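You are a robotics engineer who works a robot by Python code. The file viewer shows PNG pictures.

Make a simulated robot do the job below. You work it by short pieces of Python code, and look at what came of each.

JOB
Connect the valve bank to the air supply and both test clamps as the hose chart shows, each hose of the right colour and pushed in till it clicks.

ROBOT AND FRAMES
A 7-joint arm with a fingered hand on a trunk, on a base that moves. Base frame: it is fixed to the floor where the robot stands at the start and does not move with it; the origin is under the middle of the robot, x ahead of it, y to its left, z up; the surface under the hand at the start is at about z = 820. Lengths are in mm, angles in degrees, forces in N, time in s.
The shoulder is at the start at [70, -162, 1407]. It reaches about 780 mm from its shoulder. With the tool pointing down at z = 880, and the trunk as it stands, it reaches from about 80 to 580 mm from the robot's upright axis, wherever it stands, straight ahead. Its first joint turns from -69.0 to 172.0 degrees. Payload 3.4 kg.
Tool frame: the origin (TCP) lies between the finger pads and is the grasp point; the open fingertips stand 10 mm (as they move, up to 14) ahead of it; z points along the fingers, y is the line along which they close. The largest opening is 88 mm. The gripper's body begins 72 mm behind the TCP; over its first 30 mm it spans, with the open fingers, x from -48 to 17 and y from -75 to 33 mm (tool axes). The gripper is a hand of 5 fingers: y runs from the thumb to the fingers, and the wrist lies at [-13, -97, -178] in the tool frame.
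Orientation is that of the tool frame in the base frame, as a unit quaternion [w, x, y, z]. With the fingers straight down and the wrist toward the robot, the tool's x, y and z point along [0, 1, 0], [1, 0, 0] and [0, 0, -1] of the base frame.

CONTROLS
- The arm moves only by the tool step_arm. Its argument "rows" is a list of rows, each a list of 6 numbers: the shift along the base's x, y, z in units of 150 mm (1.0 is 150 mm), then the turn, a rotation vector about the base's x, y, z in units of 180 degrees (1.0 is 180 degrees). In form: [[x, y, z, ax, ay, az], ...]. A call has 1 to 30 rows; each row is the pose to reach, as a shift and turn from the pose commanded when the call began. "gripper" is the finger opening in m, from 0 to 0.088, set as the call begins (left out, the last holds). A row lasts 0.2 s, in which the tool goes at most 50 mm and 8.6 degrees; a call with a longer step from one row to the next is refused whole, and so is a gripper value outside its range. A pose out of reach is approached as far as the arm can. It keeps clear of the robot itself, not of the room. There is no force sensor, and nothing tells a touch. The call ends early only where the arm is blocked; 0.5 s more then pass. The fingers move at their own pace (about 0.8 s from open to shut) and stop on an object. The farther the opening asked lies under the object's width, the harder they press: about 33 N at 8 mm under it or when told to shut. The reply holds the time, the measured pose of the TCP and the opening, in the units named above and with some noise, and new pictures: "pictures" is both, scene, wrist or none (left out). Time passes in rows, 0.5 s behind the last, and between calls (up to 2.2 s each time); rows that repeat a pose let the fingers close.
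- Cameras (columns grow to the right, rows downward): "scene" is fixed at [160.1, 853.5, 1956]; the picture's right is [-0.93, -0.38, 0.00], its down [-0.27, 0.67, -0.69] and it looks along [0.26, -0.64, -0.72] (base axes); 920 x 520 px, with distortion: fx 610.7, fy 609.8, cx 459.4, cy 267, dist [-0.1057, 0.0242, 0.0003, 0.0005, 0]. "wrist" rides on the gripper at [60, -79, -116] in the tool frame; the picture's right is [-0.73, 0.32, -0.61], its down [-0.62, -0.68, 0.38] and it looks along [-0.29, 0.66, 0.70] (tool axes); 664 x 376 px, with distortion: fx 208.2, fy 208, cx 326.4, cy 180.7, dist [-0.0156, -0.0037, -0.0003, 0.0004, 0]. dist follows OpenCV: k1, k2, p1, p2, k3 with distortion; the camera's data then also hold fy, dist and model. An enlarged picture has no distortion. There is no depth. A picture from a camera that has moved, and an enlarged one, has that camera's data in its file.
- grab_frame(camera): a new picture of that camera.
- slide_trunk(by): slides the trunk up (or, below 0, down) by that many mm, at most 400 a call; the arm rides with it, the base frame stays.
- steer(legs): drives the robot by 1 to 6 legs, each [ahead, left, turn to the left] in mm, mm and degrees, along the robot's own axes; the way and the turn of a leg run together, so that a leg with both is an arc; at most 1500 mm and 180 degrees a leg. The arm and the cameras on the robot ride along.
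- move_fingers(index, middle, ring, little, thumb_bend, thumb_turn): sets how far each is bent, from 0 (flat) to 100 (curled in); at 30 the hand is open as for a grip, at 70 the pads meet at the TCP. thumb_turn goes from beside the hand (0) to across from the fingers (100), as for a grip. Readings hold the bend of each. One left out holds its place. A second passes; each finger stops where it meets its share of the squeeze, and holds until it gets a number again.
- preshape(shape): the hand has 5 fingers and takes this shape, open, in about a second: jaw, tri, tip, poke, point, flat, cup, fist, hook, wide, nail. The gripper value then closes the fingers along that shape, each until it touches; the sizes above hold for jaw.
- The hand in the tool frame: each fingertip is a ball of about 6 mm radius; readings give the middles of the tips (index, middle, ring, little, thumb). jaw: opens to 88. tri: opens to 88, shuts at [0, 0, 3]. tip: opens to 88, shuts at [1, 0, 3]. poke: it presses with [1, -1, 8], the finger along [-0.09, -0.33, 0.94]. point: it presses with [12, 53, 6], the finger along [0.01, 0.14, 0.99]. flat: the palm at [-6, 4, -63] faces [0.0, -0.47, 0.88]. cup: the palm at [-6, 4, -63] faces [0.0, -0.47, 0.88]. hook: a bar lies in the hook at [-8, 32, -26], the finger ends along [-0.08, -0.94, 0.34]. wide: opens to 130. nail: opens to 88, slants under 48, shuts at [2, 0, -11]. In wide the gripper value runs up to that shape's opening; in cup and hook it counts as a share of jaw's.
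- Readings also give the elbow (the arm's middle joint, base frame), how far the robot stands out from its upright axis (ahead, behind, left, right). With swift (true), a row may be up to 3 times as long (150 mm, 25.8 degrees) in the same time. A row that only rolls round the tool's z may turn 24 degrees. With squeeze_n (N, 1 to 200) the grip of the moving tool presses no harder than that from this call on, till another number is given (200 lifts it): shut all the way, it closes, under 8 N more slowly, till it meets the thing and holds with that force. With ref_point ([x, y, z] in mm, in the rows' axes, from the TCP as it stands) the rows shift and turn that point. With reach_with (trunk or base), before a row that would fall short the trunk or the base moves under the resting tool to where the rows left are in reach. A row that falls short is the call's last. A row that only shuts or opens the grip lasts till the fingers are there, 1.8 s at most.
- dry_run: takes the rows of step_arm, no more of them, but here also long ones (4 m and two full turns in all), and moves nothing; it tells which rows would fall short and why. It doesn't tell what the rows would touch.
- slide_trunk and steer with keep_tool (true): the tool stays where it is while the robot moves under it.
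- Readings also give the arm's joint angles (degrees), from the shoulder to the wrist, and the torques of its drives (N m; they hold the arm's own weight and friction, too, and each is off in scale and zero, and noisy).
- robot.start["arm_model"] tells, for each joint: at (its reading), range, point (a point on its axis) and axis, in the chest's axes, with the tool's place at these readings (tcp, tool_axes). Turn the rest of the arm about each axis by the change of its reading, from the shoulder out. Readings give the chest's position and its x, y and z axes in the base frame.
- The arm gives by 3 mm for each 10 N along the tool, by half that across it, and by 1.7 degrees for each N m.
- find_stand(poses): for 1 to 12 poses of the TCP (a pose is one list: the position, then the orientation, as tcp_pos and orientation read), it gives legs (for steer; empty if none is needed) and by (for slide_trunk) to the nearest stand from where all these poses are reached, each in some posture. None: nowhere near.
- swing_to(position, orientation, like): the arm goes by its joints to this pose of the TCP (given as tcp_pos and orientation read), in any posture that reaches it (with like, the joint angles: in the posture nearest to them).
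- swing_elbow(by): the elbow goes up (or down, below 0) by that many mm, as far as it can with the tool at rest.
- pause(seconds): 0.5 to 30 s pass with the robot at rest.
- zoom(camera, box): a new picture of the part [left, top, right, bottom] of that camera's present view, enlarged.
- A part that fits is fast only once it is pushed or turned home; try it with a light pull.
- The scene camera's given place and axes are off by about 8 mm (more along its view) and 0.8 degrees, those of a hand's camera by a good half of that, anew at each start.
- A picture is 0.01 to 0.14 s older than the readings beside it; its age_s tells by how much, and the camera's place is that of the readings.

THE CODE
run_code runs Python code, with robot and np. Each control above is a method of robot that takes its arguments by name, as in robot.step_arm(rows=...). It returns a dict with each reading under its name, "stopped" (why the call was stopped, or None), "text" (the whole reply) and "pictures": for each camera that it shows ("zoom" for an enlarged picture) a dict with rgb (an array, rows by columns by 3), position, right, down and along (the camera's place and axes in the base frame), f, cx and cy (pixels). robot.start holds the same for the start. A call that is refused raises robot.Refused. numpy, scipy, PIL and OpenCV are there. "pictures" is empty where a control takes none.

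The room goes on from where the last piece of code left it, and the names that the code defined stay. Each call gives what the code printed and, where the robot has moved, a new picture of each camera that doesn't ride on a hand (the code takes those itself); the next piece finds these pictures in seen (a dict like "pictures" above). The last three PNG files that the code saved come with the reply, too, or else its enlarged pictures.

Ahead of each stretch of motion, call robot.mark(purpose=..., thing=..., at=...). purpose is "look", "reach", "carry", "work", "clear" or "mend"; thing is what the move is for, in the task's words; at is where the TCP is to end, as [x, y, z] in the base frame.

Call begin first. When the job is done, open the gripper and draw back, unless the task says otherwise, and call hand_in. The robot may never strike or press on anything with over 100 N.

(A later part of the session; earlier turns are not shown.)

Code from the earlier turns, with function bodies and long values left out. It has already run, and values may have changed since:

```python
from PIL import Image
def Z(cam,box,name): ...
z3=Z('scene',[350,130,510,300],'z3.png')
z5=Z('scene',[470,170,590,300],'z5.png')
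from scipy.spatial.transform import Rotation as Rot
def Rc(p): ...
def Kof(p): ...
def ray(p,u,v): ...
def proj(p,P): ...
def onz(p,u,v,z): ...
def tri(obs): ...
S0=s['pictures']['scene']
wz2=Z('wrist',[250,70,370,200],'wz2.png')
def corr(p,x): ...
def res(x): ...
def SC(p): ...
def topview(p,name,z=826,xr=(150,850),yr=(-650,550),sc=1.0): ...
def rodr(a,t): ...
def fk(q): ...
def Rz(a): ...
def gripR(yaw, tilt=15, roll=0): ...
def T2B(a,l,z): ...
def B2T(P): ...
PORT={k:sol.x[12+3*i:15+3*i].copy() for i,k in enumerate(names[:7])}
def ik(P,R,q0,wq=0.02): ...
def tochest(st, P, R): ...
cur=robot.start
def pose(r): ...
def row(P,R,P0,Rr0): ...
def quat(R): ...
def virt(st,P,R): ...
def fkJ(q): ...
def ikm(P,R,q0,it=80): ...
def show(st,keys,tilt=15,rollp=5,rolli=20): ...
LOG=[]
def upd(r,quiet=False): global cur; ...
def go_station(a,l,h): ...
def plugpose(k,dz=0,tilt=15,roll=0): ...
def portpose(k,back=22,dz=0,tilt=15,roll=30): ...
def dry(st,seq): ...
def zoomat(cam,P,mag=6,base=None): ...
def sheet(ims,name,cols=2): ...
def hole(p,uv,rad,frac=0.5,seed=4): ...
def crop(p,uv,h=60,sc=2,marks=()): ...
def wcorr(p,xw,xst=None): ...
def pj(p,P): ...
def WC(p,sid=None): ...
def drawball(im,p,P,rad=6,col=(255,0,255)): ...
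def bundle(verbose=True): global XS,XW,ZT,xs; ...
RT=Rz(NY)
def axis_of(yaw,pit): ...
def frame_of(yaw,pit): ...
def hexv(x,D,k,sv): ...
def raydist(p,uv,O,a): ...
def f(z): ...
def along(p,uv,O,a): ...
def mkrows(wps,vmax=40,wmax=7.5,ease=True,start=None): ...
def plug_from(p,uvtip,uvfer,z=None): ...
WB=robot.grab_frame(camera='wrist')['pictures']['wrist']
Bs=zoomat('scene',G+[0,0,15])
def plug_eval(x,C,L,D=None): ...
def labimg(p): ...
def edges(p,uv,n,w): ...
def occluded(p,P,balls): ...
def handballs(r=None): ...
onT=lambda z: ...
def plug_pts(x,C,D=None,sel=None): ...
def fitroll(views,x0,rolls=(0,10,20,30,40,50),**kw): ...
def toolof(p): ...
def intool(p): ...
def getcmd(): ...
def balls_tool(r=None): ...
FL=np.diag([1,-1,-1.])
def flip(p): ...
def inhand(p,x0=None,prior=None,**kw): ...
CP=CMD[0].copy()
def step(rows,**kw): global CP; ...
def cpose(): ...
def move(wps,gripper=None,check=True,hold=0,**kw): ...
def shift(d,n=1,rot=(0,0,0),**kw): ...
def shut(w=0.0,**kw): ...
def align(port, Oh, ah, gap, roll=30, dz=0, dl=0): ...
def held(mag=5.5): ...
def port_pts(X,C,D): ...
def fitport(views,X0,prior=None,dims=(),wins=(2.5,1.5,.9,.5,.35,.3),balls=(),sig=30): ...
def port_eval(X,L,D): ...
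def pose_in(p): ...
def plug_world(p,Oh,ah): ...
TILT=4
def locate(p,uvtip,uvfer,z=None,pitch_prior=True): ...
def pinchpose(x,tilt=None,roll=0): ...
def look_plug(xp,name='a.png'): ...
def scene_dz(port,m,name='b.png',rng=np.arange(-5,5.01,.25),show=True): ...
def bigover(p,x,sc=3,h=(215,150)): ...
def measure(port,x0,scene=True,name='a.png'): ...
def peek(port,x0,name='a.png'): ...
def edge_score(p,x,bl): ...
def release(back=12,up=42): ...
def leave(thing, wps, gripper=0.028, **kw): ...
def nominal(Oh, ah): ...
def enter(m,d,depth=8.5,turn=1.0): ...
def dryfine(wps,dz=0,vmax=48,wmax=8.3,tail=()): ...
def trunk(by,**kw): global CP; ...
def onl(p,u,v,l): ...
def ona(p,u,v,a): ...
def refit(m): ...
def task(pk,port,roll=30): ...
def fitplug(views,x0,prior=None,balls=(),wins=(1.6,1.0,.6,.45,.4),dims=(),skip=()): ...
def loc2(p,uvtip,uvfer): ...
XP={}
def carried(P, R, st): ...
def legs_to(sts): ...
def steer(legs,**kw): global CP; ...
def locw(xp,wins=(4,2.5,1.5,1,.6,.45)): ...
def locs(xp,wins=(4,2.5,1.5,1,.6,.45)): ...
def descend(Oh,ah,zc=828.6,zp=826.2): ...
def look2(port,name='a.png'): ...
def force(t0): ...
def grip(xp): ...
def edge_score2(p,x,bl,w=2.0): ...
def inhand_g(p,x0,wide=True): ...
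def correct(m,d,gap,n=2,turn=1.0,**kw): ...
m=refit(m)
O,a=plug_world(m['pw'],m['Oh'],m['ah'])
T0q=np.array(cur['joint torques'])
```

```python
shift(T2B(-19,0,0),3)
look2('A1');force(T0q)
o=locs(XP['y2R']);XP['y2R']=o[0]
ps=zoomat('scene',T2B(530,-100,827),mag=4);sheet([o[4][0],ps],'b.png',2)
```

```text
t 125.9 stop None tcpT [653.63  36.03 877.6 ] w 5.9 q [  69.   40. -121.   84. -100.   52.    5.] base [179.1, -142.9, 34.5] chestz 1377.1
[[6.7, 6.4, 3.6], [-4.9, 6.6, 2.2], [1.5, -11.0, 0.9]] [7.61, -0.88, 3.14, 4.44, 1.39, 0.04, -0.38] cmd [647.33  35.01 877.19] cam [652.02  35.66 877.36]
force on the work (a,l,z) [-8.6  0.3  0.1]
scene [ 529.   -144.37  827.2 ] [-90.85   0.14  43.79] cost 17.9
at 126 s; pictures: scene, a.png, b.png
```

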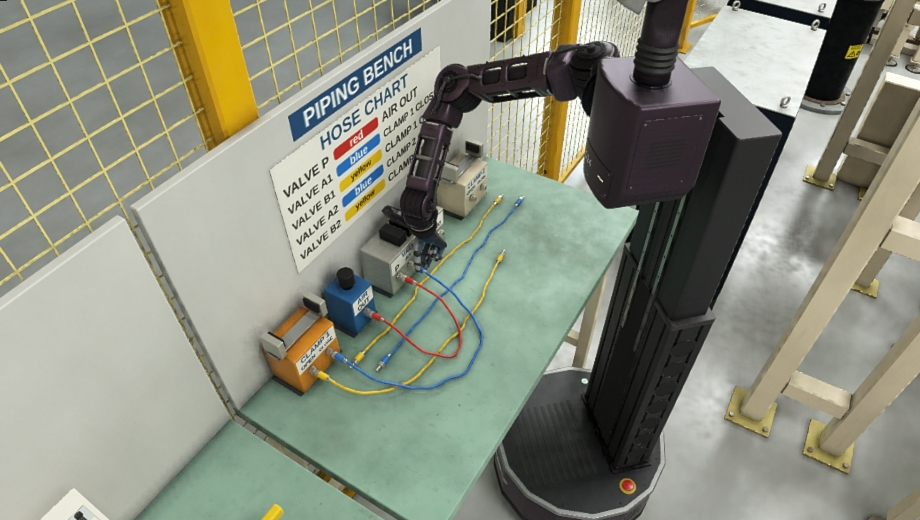

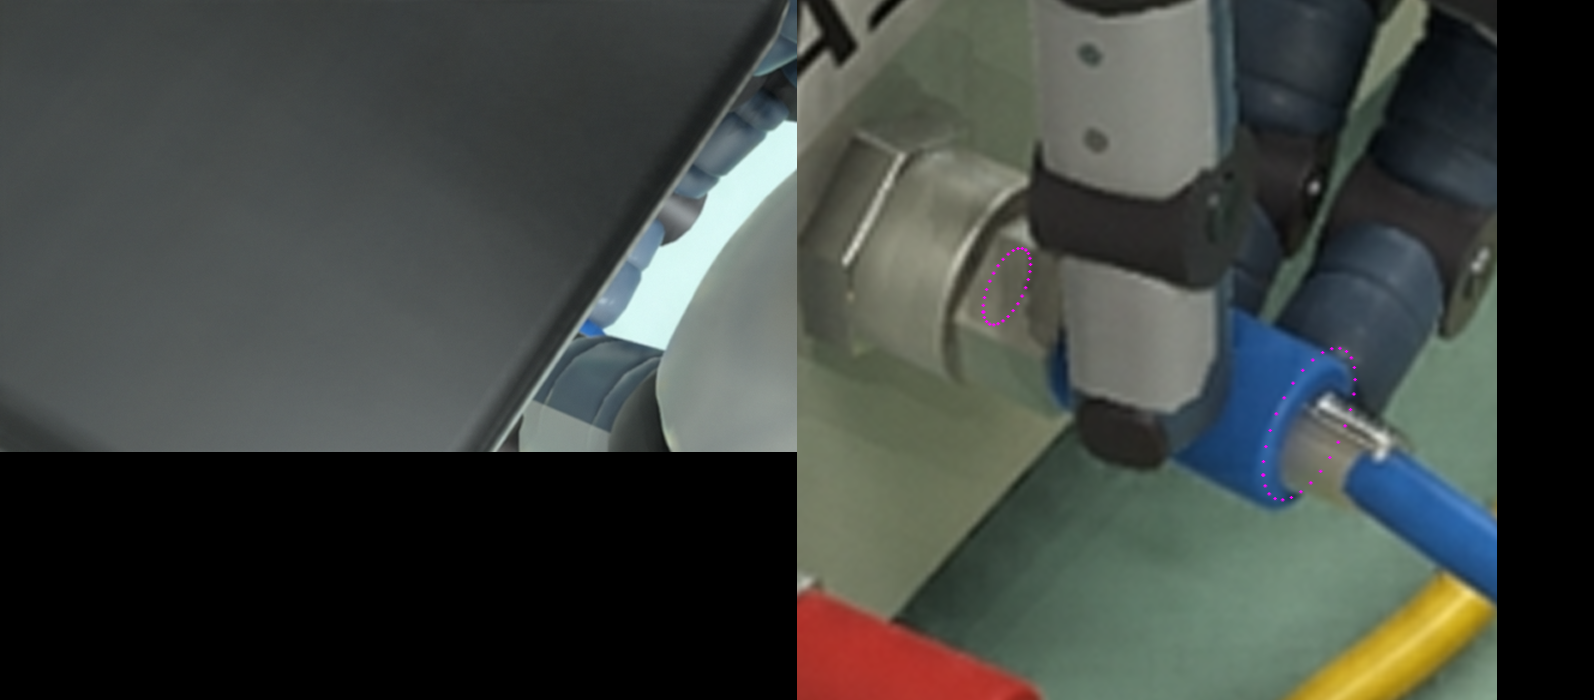

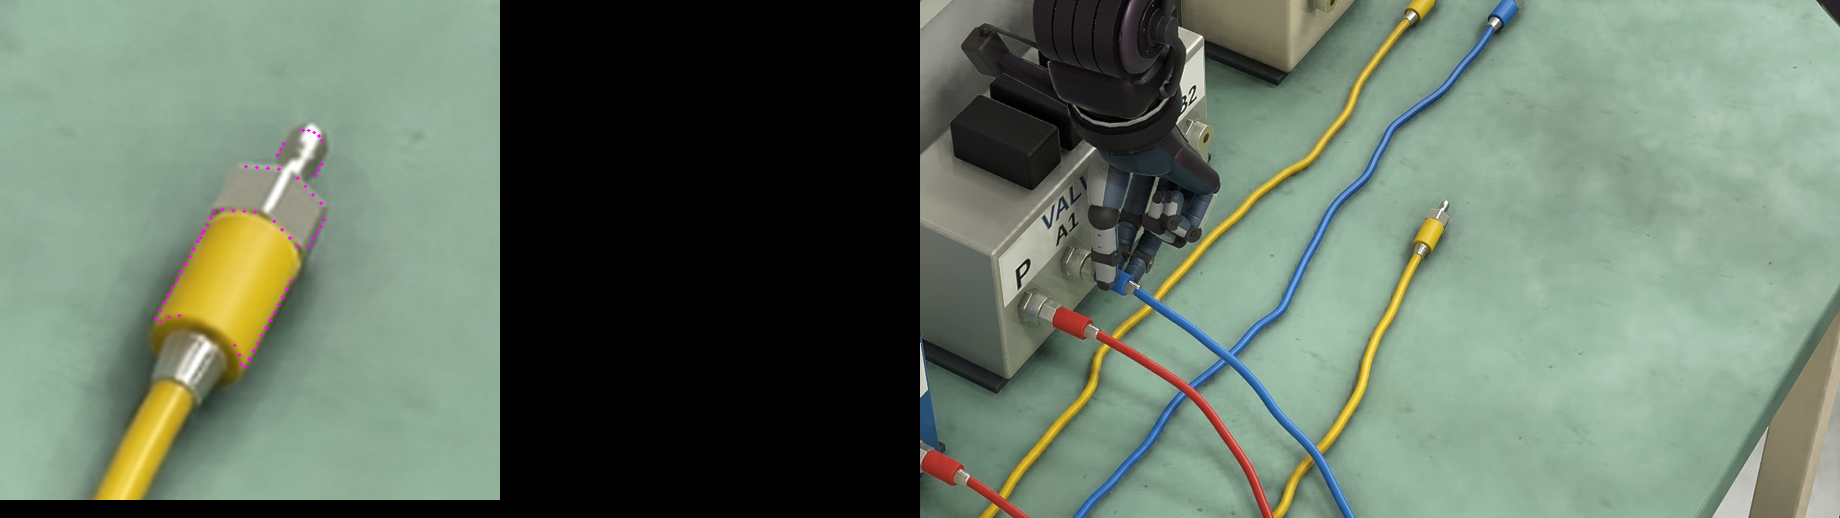

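```python
WANT=np.array([10.5,-0.7,3.6])
xp=XP['y2R'];Pg,Rg=pinchpose(xp)
wps=[(T2B(585,-50,915),gripR(-42,TILT,16)),(Pg+T2B(5,20,58),gripR(xp[3]+8,TILT,2)),(Pg+[0,0,20],Rg)]
if leave('blue hose at VALVE A1',wps):
    robot.mark(purpose='reach',thing='yellow hose, plug for VALVE B1',at=[float(c) for c in Pg])
    r=move(wps)
    o,Oh,ah=look_plug(xp);print(cur['fingertips'])
    Image.fromarray(zoomat('scene',PORT['A1']-RT[:,0]*15)['rgb']).save('b.png')
```

```text
t 127.3 stop None tcpT [634.01  14.96 912.1 ] w 28.5 q [  74.   45. -124.   96. -104.   54.   11.] base [178.7, -142.9, 34.5] chestz 1377.4
t 131.4 stop None tcpT [ 528.39 -131.79  850.1 ] w 28.7 q [  53.   53. -117.   91.  -75.   51.   60.] base [178.8, -142.9, 34.5] chestz 1375.3
  rows 14 err [1.63 2.07 0.04] [0.03 0.07 0.44]
in tool: origin [10.43  2.2  23.62] tip [33.42  2.6  24.1 ] yaw/pitch/roll [-0.98 -1.2  44.89] cost 3.4 sd [0.12 0.16 0.29 0.24 0.36 1.53]
  world [ 529.65 -144.93  827.87] axis [-0.02 -1.    0.05] by cmd [ 526.45 -146.11  827.23]
[[7.8, 19.8, 2.8], [-6.4, 20.3, 2.9], [-21.4, -6.7, -45.4], [-29.3, -7.2, -52.5], [0.1, -20.9, 3.6]]
at 131 s; pictures: scene, a.png, b.png
```

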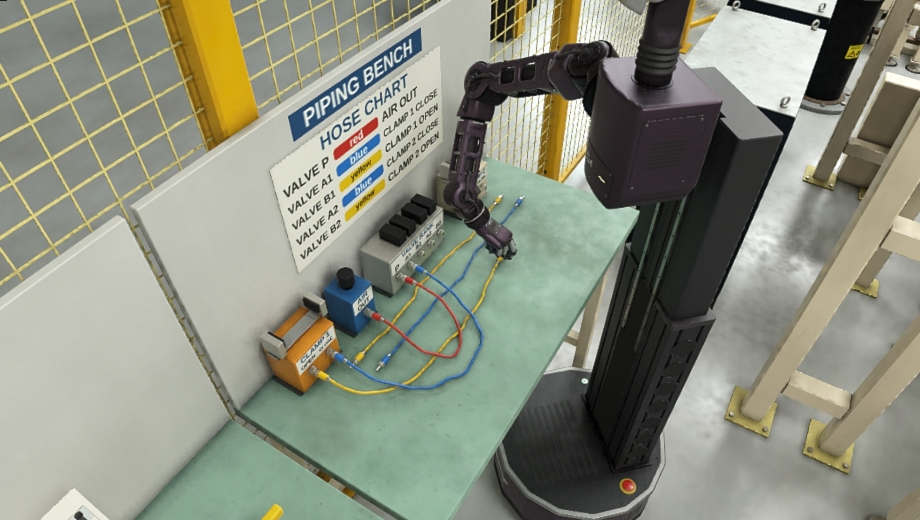

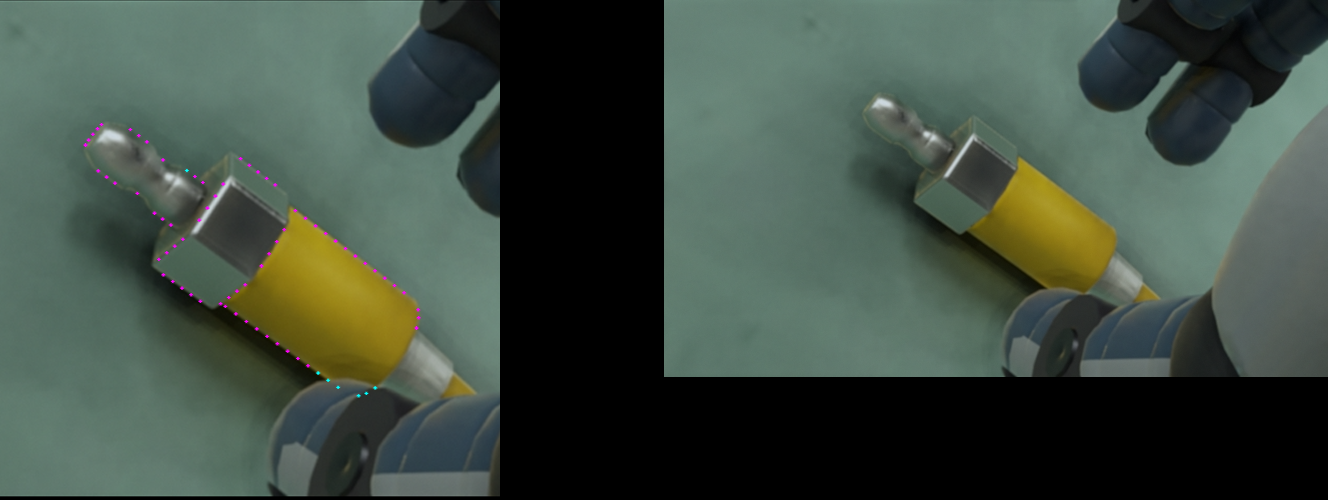

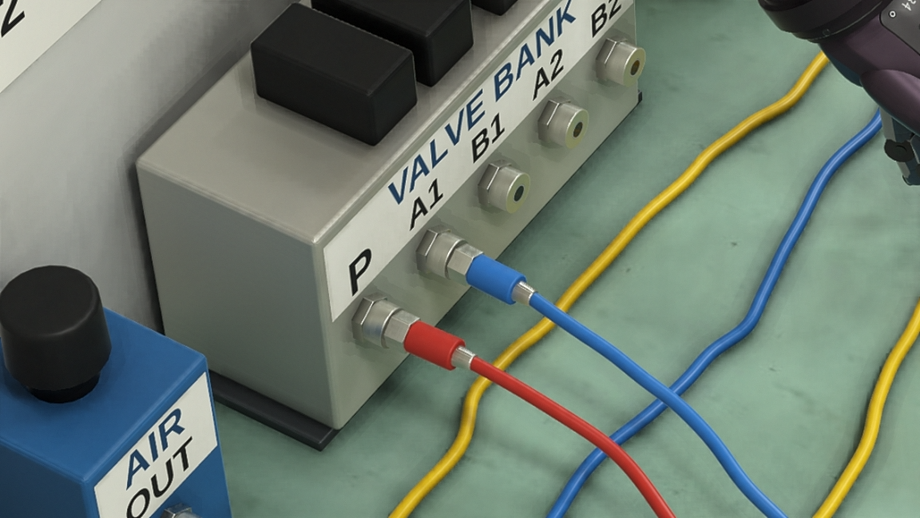

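```python
print(cur['joint torques']);descend(Oh,ah,zc=829.5,zp=826.8)
xp[5]=45
o,Oh,ah=grip(xp)
c=Oh-ah*Oh[0]/ah[0]
if c[2]<4.3 and 8<Oh[0]<13.5:
    robot.mark(purpose='carry',thing='yellow hose, plug for VALVE B1',at=[float(c) for c in align('B1',Oh,ah,0)[0]])
    ah2=FL@axis_of(o[0][3]+2.5,min(o[0][4],-3))
    P0,R0_=cpose();Pa,Ra=align('B1',Oh,ah2,8,dl=-1,dz=-1)
    wps=[(P0+T2B(-2,2,24),R0_,14),(T2B(525,-85,888),gripR(-58,TILT,10)),(T2B(553,-35,888),gripR(-34,TILT,20)),(T2B(592,-12,882),gripR(-17,TILT,28)),(Pa,Ra,20)]
    r=move(wps);print(r['fingertips'])
    m=measure('B1',o[0]);m=refit(m)
```

```text
[6.91, 4.99, 1.75, 2.12, 0.27, 0.32, -0.07]
down by [ -2.96  -1.66 -20.56]
t 132.3 stop None tcpT [ 525.76 -134.95  831.1 ] w 28.6 q [  50.   51. -116.   86.  -74.   50.   57.] base [178.8, -142.9, 34.5] chestz 1375.3
[6.82, 5.19, 2.29, 2.05, 0.15, 0.1, -0.12]
t 133.5 stop None tcpT [ 524.63 -133.61  830.9 ] w 8.7 q [  50.   51. -116.   86.  -74.   50.   57.] base [178.8, -142.9, 34.5] chestz 1375.4
[65.0, 66.0, 95.0, 96.0, 65.0, 100.0] [[7.2, 9.8, 4.0], [-7.9, 9.6, 3.2], [-21.4, -6.7, -45.4], [-29.3, -7.2, -52.5], [-0.3, -14.9, 3.1]]
in hand: origin [10.49 -2.7   3.59] tip [33.45 -3.55  4.62] yaw/pitch/roll [ 2.11 -2.56 53.02] score 4.34 at pinch [ 0.   -2.31  3.12] tips z [4.  3.2 3.1]
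t 137.3 stop None tcpT [632.99  -7.08 874.4 ] w 8.4 q [  67.   46. -123.   95. -114.   52.   23.] base [178.8, -142.9, 34.5] chestz 1376.8
  rows 16 err [ 1.59  2.39 -1.82] [ 0.13  0.44 -0.23]
[[8.7, 8.5, 3.3], [-8.7, 9.9, 2.3], [-21.0, -4.6, -55.0], [-31.2, -4.2, -60.0], [-0.4, -11.4, 1.7]]
in hand: origin [10.94 -1.61  2.81] tip [33.88 -3.19  3.19] yaw/pitch/roll [ 3.94 -0.95 55.21] score 3.84 at pinch [ 0.   -0.85  2.63] tips z [3.3 2.3 1.7]
wrist: port [672.92  -4.68 875.91] cost 9.6 | tip-port [-6.03 -1.44 -0.6 ] known height [-5.97 -1.45 -0.2 ] yaw,pitch [-1.78  1.04]
scene: tip nearer to the wrist camera by -1.25 -> tip-port [-6.16 -1.44 -1.44] score 2.91 1.45
refit [10.52 -1.03  3.68] [ 3.82 -1.32 54.2 ] cost 15.2 at pinch [ 0.   -0.33  3.44] tip-port [-6.39 -1.43 -1.39] yaw,pitch [-1.7   0.66]
at 137 s; pictures: scene, a.png
```

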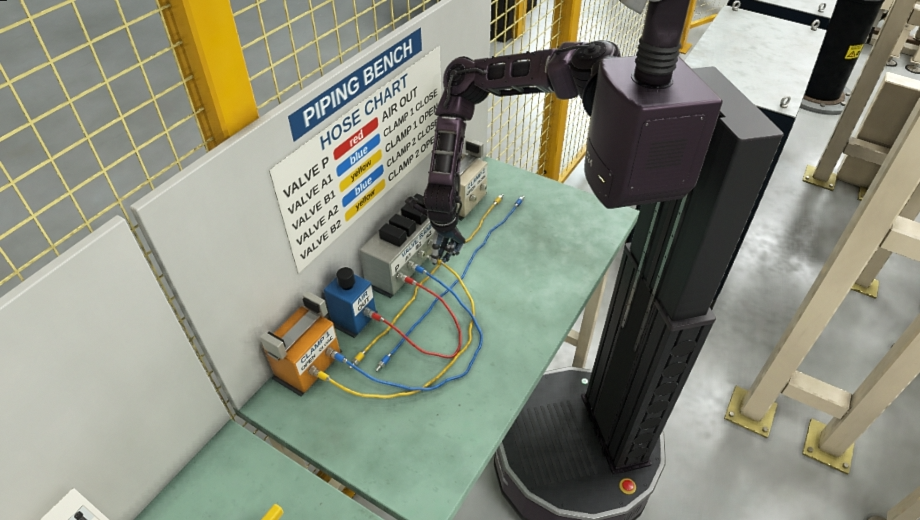

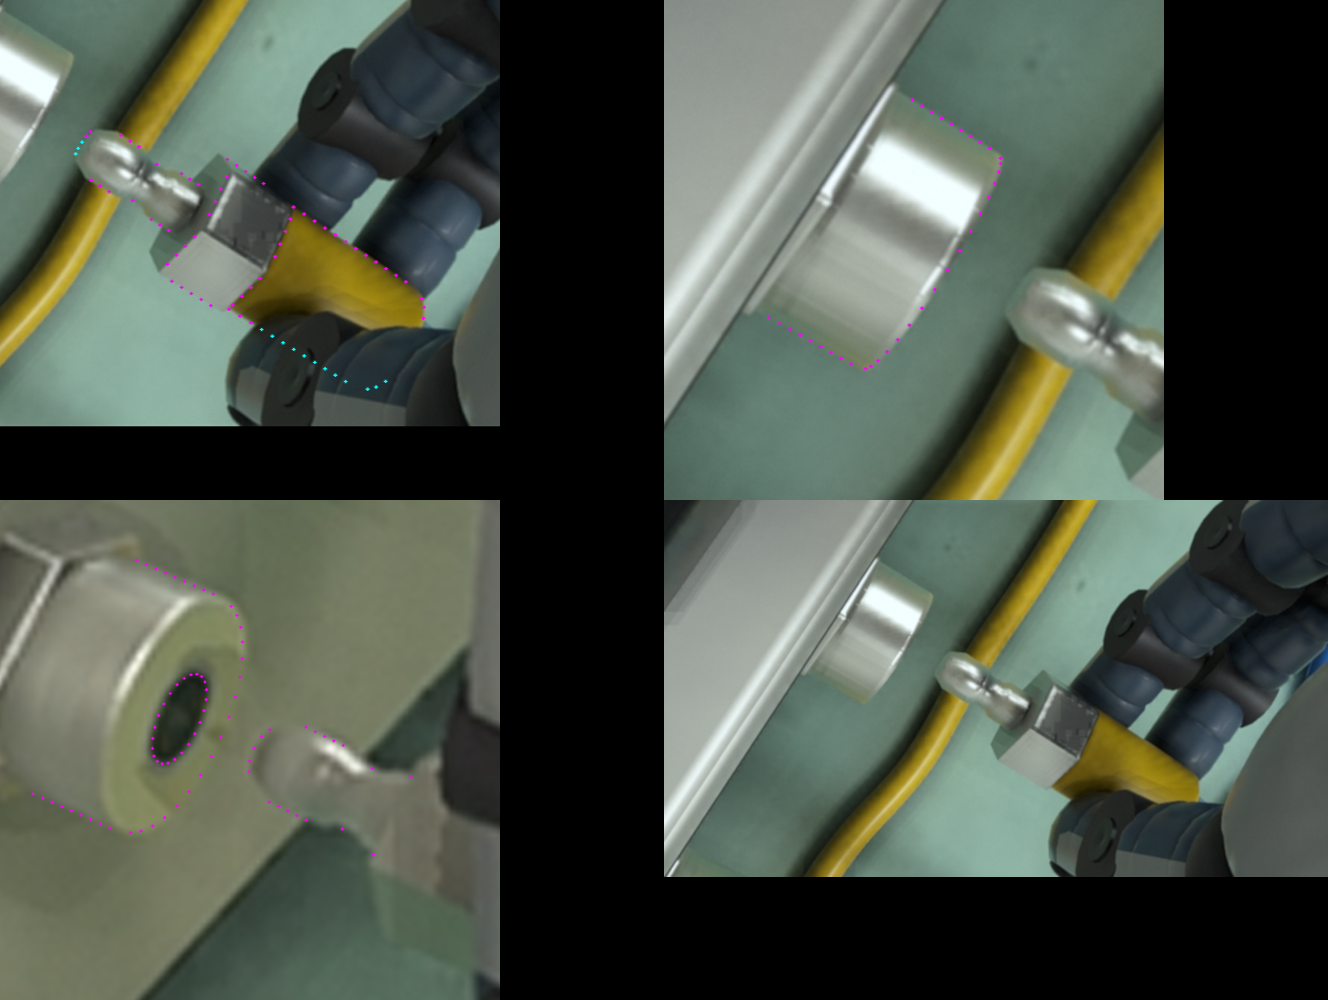

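```python
robot.mark(purpose='work',thing='yellow hose into VALVE B1',at=[float(c) for c in CP+T2B(22,0,0)])
correct(m,m['d'],2.5,turn=0.0)
m=measure('B1',m['o'][0]);m=refit(m)
```

```text
shift [3.89 1.43 1.39] turn [0. 0. 0.]
t 138.0 stop None tcpT [635.7   -7.55 876.8 ] w 8.4 q [  67.   46. -122.   94. -114.   52.   22.] base [178.8, -142.9, 34.5] chestz 1376.9
in hand: origin [10.94 -1.59  2.8 ] tip [33.89 -3.16  3.15] yaw/pitch/roll [ 3.92 -0.89 55.2 ] score 3.84 at pinch [ 0.   -0.84  2.63] tips z [3.3 2.3 1.7]
wrist: port [673.81  -4.94 875.45] cost 8.6 | tip-port [-2.31 -0.2   0.28] known height [-2.32 -0.2   0.23] yaw,pitch [-1.9  1.1]
scene: tip nearer to the wrist camera by -0.25 -> tip-port [-2.36 -0.21 -0.02] score 3.05 1.86
refit [10.85 -1.4   3.08] [ 4.1  -0.7  54.96] cost 16.1 at pinch [ 0.   -0.62  2.94] tip-port [-2.42 -0.2  -0.01] yaw,pitch [-1.83  1.35]
at 138 s; pictures: scene, a.png
```

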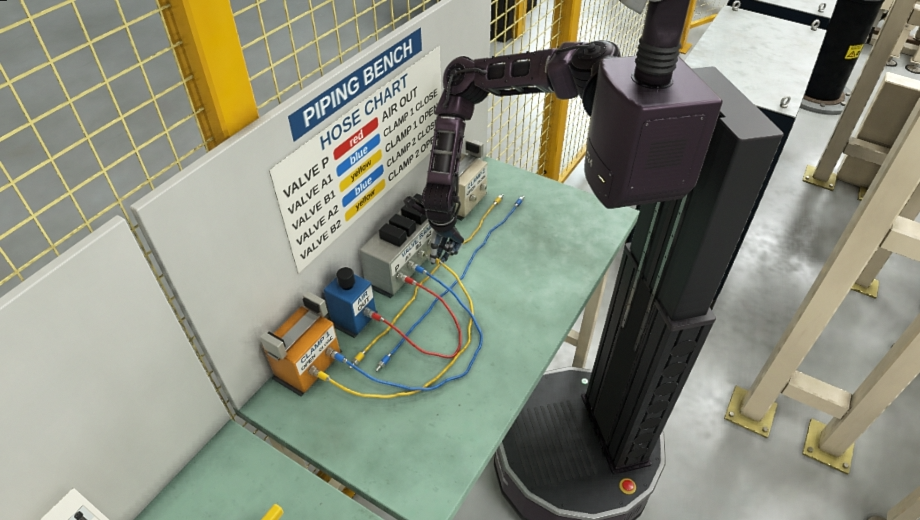

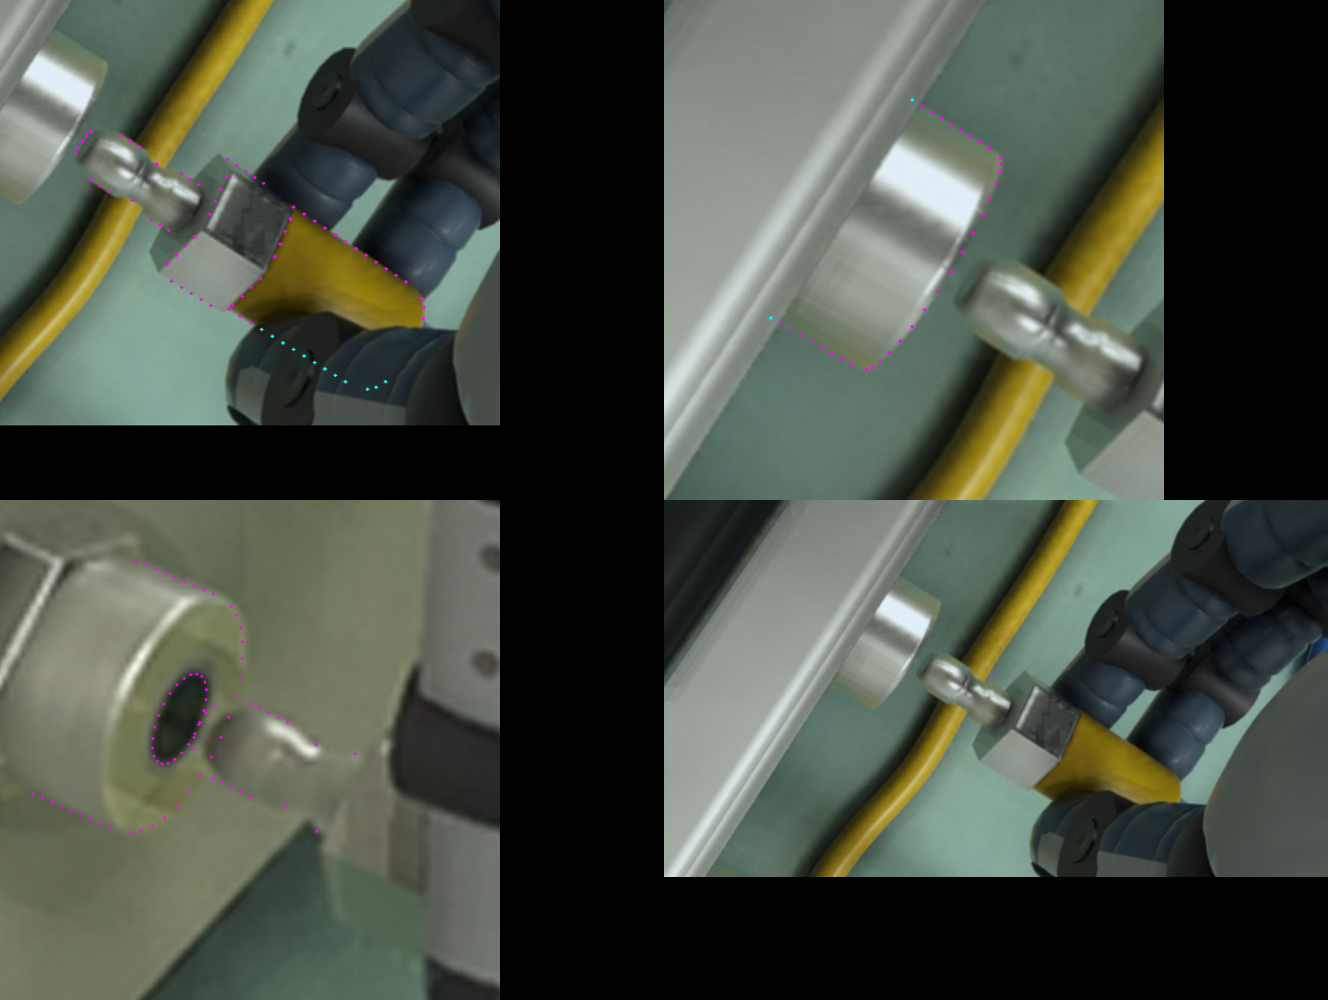

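```python
T0q=np.array(cur['joint torques'])
step([list(T2B(k,0.3,0)/150)+[0,0,0] for k in(3,6.5,10)])
look2('B1');force(T0q)
```

```text
t 139.0 stop None tcpT [643.75  -7.89 876.4 ] w 8.4 q [  67.   46. -122.   93. -112.   51.   19.] base [178.7, -142.9, 34.5] chestz 1377.0
[[7.4, 9.4, 3.2], [-8.7, 9.9, 2.3], [-0.4, -11.4, 1.7]] [10.0, 3.97, 3.37, 0.08, -0.45, 0.28, -0.04] cmd [645.28  -7.74 877.61] cam [644.8   -5.79 875.29]
force on the work (a,l,z) [ 3.1  0.2 -0.8]
at 139 s; pictures: scene, a.png
```

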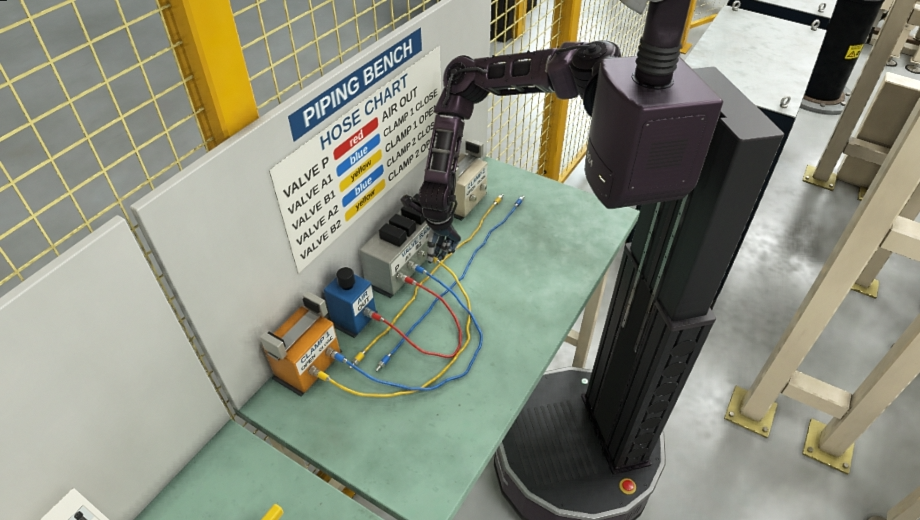

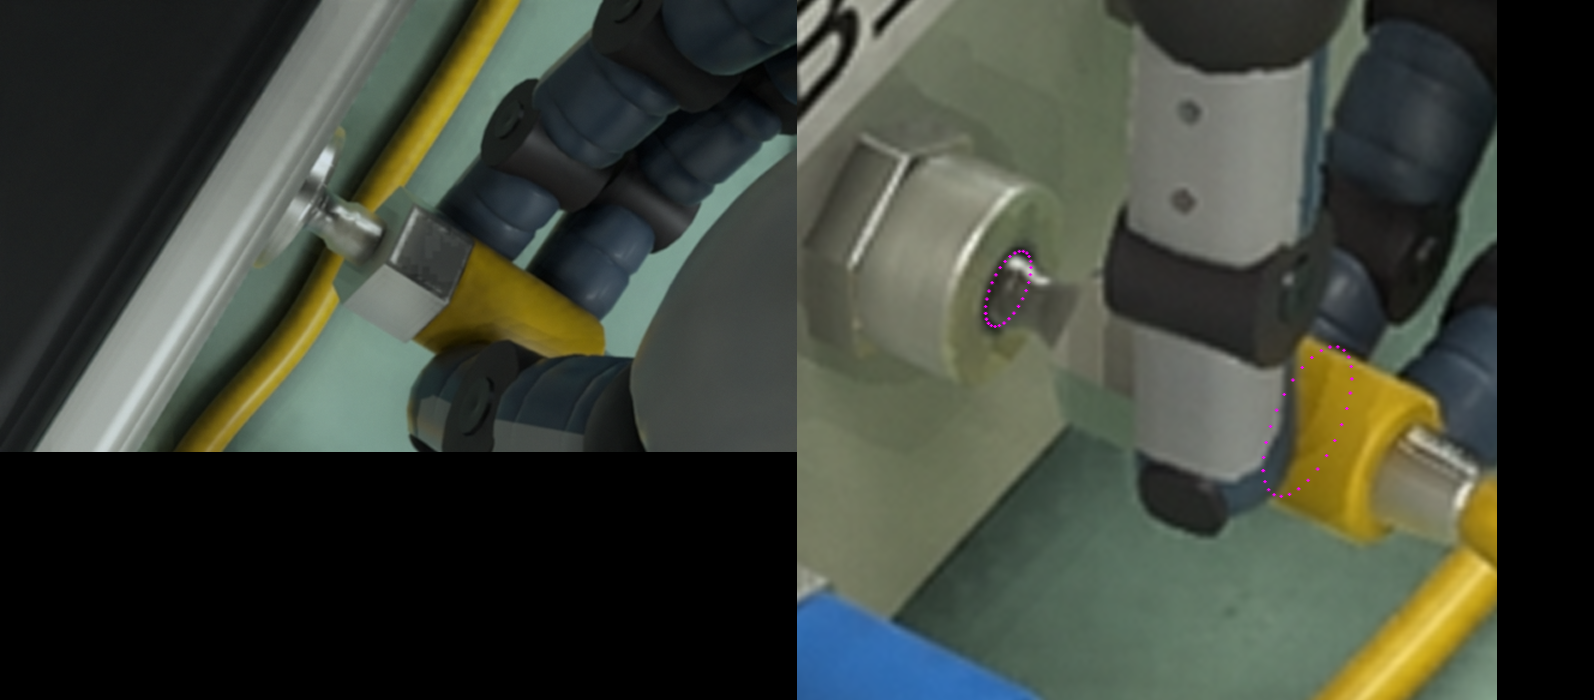

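```python
shift(T2B(19.5,0,0),5,squeeze_n=27,gripper=0.0)
look2('B1');force(T0q)
```

```text
t 140.4 stop None tcpT [655.14  -8.8  875.8 ] w 5.2 q [  67.   46. -122.   89. -108.   51.   14.] base [178.6, -142.9, 34.6] chestz 1376.6
[[7.0, 8.7, 3.7], [-5.0, 10.1, 3.2], [-2.0, -9.7, 2.4]] [15.96, 6.53, 5.08, -4.71, -2.1, 0.55, 0.24] cmd [664.78  -7.74 877.61] cam [656.27  -8.28 875.53]
force on the work (a,l,z) [15.2  0.9  2.2]
at 140 s; pictures: scene, a.png
```

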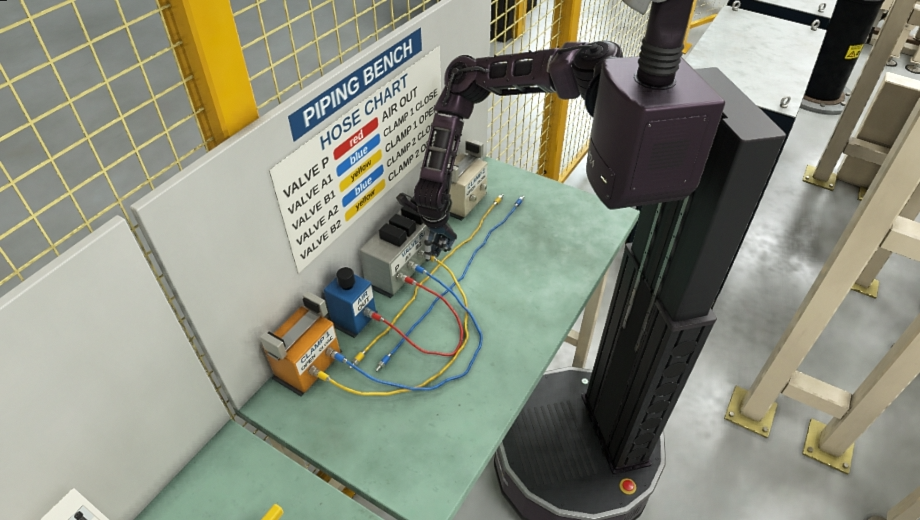

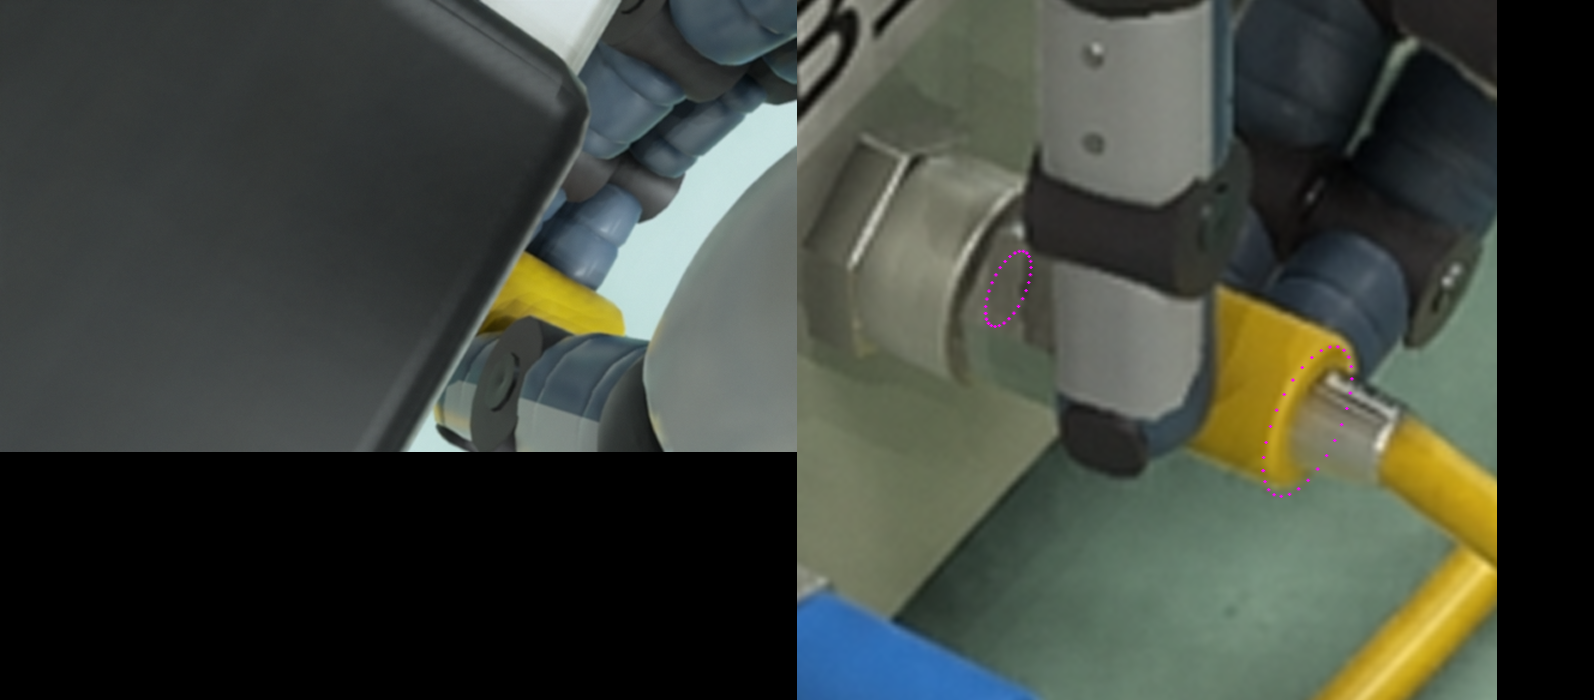

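```python
shift(T2B(-17.5,0,0),3)
look2('B1');force(T0q)
for k in('y1R','b1R'): XP[k]=locs(XP[k])[0]
zall=robot.zoom(camera='scene',box=[290,150,650,430])['pictures']['zoom']
Image.fromarray(zall['rgb']).save('b.png')
```

```text
t 141.5 stop None tcpT [651.79  -6.9  878.2 ] w 5.7 q [  68.   46. -122.   92. -112.   52.   18.] base [179.1, -142.9, 34.5] chestz 1377.7
[[7.9, 8.1, 3.1], [-10.0, 8.8, 2.4], [2.2, -10.9, 2.5]] [6.94, 2.66, 2.05, 3.35, 0.76, 0.25, -0.09] cmd [647.28  -7.74 877.61] cam [652.15  -6.29 877.71]
force on the work (a,l,z) [-5.2 -1.9  1. ]
scene [ 645.12 -343.74  827.2 ] [-98.86  -0.04  55.11] cost 12.8
scene [ 590.96 -368.55  827.2 ] [-98.79  -0.08  53.91] cost 12.8
at 142 s; pictures: scene, a.png, b.png
```

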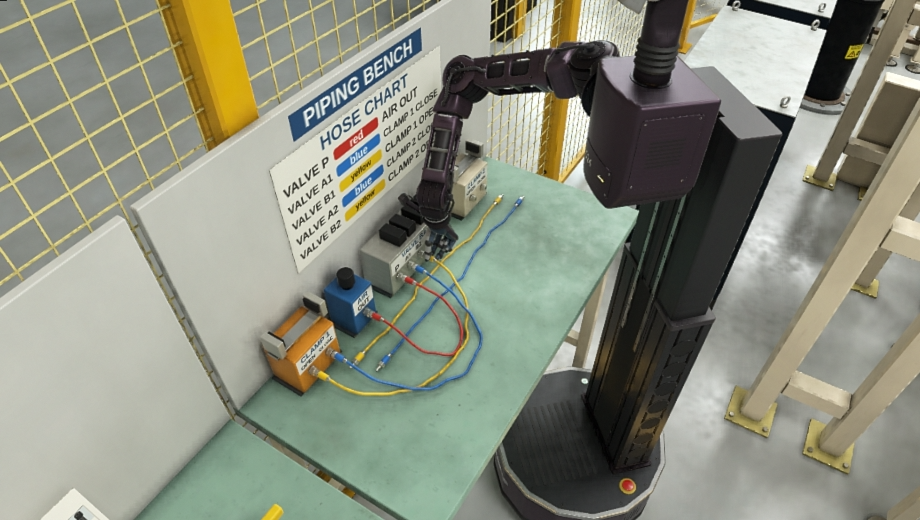

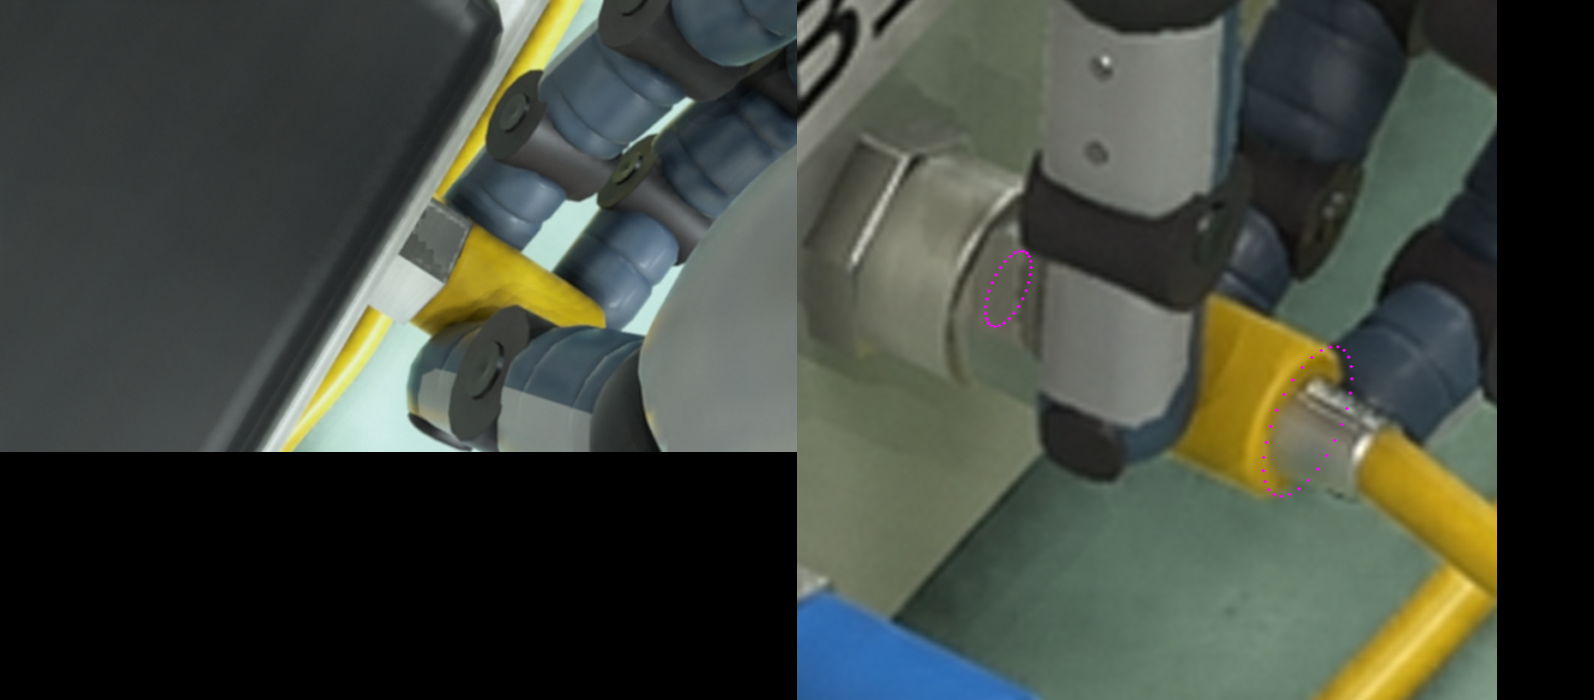

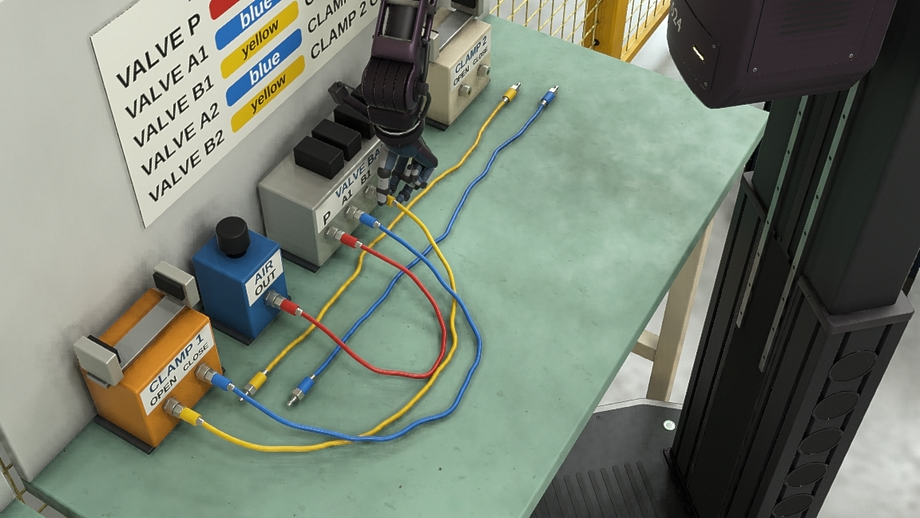

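```python
pc=zoomat('scene',T2B(690,-300,930),mag=5);Image.fromarray(pc['rgb']).save('a.png')
# finger joints in the tool frame, from the hover pictures
r=LOG[3];P,R=pose(r)
for nm,a,b in(('DIP',(388,232),(659,366)),('PIP',(373,187),(697,328)),('MCP',(385,108),(778,292))):
    X,e=tri([(SC(Bs),*a),(WC(WB),b[0]/2-.25,b[1]/2-.25)]);print(nm,R.T@(X-P),e)
for nm,a,b in(('jaw R top front',(621,41),(463,139)),('jaw R top back',(571,29),(447,124)),('jaw L top front',(546,113),(366,28)),('box top right',(634,100),(403,180)),('box top left',(561,176),(289,84)),('box bottom left',(563,268),(232,158))):
    X,e=tri([(SC(z3),*a),(WC(wz2,'0'),*b)]);print(nm,B2T(X),e)
print('wall foot',B2T(onz(SC(S0),240,411,820)),B2T(onz(SC(z3),634,84,820)),'right edge',B2T(onz(SC(z3),850,160,820)),B2T(onz(SC(z5),897,160,820)))
print('cabinet',[B2T(onz(SC(S0),u,v,0)) for u,v in((620,277),(712,312))],'fence post',B2T(onz(SC(z3),815,140,0)))
```

```text
DIP [11.97 28.01 -2.79] [0.1, 0.1]
PIP [ 14.49  32.15 -25.82] [0.4, 0.4]
MCP [  7.98  32.93 -57.09] [1.8, 1.8]
jaw R top front [ 707.75 -350.57 1004.16] [9.4, 9.4]
jaw R top back [ 750.67 -339.28  992.4 ] [3.9, 3.9]
jaw L top front [ 716.68 -235.75  995.91] [10.2, 10.2]
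box top right [ 689.55 -343.66  948.94] [7.8, 7.8]
box top left [ 692.4  -224.6   932.82] [0.6, 0.6]
box bottom left [ 689.81 -223.68  827.02] [0.3, 0.3]
wall foot [780.01 543.33 820.  ] [ 779.16 -510.84  820.  ] right edge [ 535.92 -511.91  820.  ] [ 285.01 -516.55  820.  ]
cabinet [array([  389.26, -1042.08,     0.  ]), array([  -19.33, -1055.68,     0.  ])] fence post [  978.37 -1525.26     0.  ]
at 142 s; pictures: a.png
```

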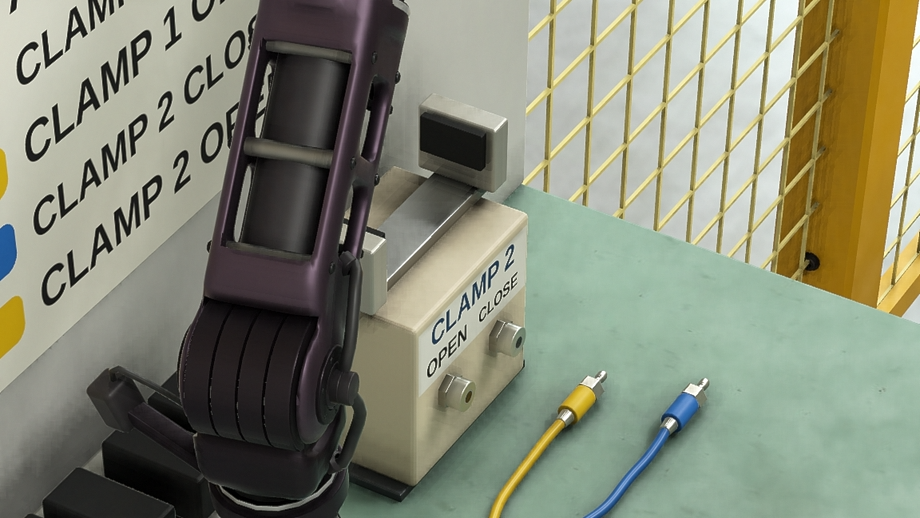

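```python
def poseB(x,s0=-10.5,roll=-4,z=829.8):
    R=gripR(x[3]+180,4,roll);P=np.array(x[:3])+axis_of(x[3],0)*s0-R@np.array([0.4,-0.7,3.3]);P[2]=z;return P,R
Pb,Rb=poseB(XP['b1R'],-9);Py,Ry=poseB(XP['y1R'],-3);print(B2T(Pb),B2T(Py))
P0,R0_=cpose();up=np.array([0,0,1.])
seq=[(P0+T2B(-12,-20,38),R0_),(T2B(570,-170,925),gripR(35,4,12)),(Pb+T2B(-8,10,60),Rb),(Pb,Rb),(Pb+T2B(0,-88,3),Rb),(Pb+T2B(0,-88,35),Rb),(Py+up*30,Ry),(Py,Ry),(T2B(525,-375,845),gripR(70,4,-4)),(T2B(525,-375,830),gripR(70,4,-4)),(T2B(525,-375,900),gripR(70,4,0)),(T2B(520,-370,900),gripR(-10,4,10)),(T2B(520,-370,890),gripR(-105,4,0)),(T2B(520,-370,830),gripR(-110,4,0)),(T2B(430,-520,920),gripR(-105,4,15)),(T2B(330,-670,960),gripR(-90,4,15)),(T2B(400,-420,920),gripR(-50,4,20)),(T2B(660,-257,877),gripR(-9,4,30)),(T2B(600,-350,930),gripR(-50,4,15)),(T2B(591,-445,830),gripR(-99,4,0))]
print(dry(None,seq))
q=np.array(cur['joint angles']);H=np.array(cur['chest axes']).T
for P,R in seq:
    q,e,el=ikm(H.T@(P-cur['chest position']),H.T@R,q);print(B2T(P).round(0),q.round(0),round(e,1),B2T(H@el+cur['chest position']).round(0))
```

```text
[ 591.38 -360.17  829.8 ] [ 645.58 -341.37  829.8 ]
would fall short: row 3, 4, 5, 6, 7, 8, 9, 10, 11, 12, 17, 18, 19, 20 (row 3: joint 3, 5 at its end (1 is at the shoulder); short by 161.0 mm and 43.0 degrees; another posture of the arm reaches the last pose; with reach_with the robot looks for a place from which the rows are in reach)
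[635. -28. 916.] [  54.   57.  -98.  105. -120.   67.   17.] 0.0 [ 643. -250. 1261.]
[ 570. -170.  925.] [  24.   71.  -87.  129. -160.   81.  -12.] 21.0 [ 598. -347. 1263.]
[ 583. -350.  890.] [  -9.   86.  -92.  129. -164.   79.  -21.] 276.3 [ 569. -406. 1329.]
[ 591. -360.  830.] [   8.   75. -111.  112. -164.   76.  -12.] 268.1 [ 569. -386. 1271.]
[ 591. -448.  833.] [  26.   55. -147.   89. -164.   81.   32.] 194.5 [ 578. -314. 1198.]
[ 591. -448.  865.] [  31.   66. -147.  103. -164.   81.   21.] 224.7 [ 591. -345. 1246.]
[ 646. -341.  860.] [  48.   75. -147.  110. -164.   71.   -5.] 219.1 [ 608. -352. 1295.]
[ 646. -341.  830.] [  44.   62. -147.   99. -164.   71.    9.] 183.2 [ 615. -307. 1248.]
[ 525. -375.  845.] [  32.   52. -147.  107. -164.   81.   27.] 150.4 [ 588. -286. 1192.]
[ 525. -375.  830.] [  31.   48. -147.  102. -164.   81.   29.] 139.8 [ 581. -276. 1178.]
[ 525. -375.  900.] [  28.   81. -141.  132. -164.   81.   -2.] 264.5 [ 581. -389. 1309.]
[ 520. -370.  900.] [ -11.   85.  -76.  119. -159.   59.   30.] 0.0 [ 572. -402. 1323.]
[ 520. -370.  890.] [ -7.  85. -70.  92. -62.  44.  27.] 0.0 [ 577. -397. 1322.]
[ 520. -370.  830.] [ -5.  73. -70.  75. -58.  46.  22.] 0.0 [ 562. -388. 1262.]
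[ 430. -520.  920.] [-26.  89. -92.  94.  48.  14. -91.] 0.0 [ 566. -412. 1348.]
[ 330. -670.  960.] [ -51.   71.  -94.   66.   68.   38. -123.] 0.0 [ 488. -452. 1302.]
[ 400. -420.  920.] [   4.   89. -108.  123.  164.   20. -172.] 311.5 [ 572. -406. 1345.]
[ 660. -257.  877.] [  35.   82. -101.  100.   49.  -36. -172.] 22.9 [ 599. -371. 1314.]
[ 600. -350.  930.] [  -3.   93.  -66.  111.   66.  -47. -152.] 0.0 [ 586. -395. 1368.]
[ 591. -445.  830.] [ -16.   61.  -31.   46.   97.  -73. -172.] 23.6 [ 529. -383. 1213.]
at 142 s; pictures: scene
```

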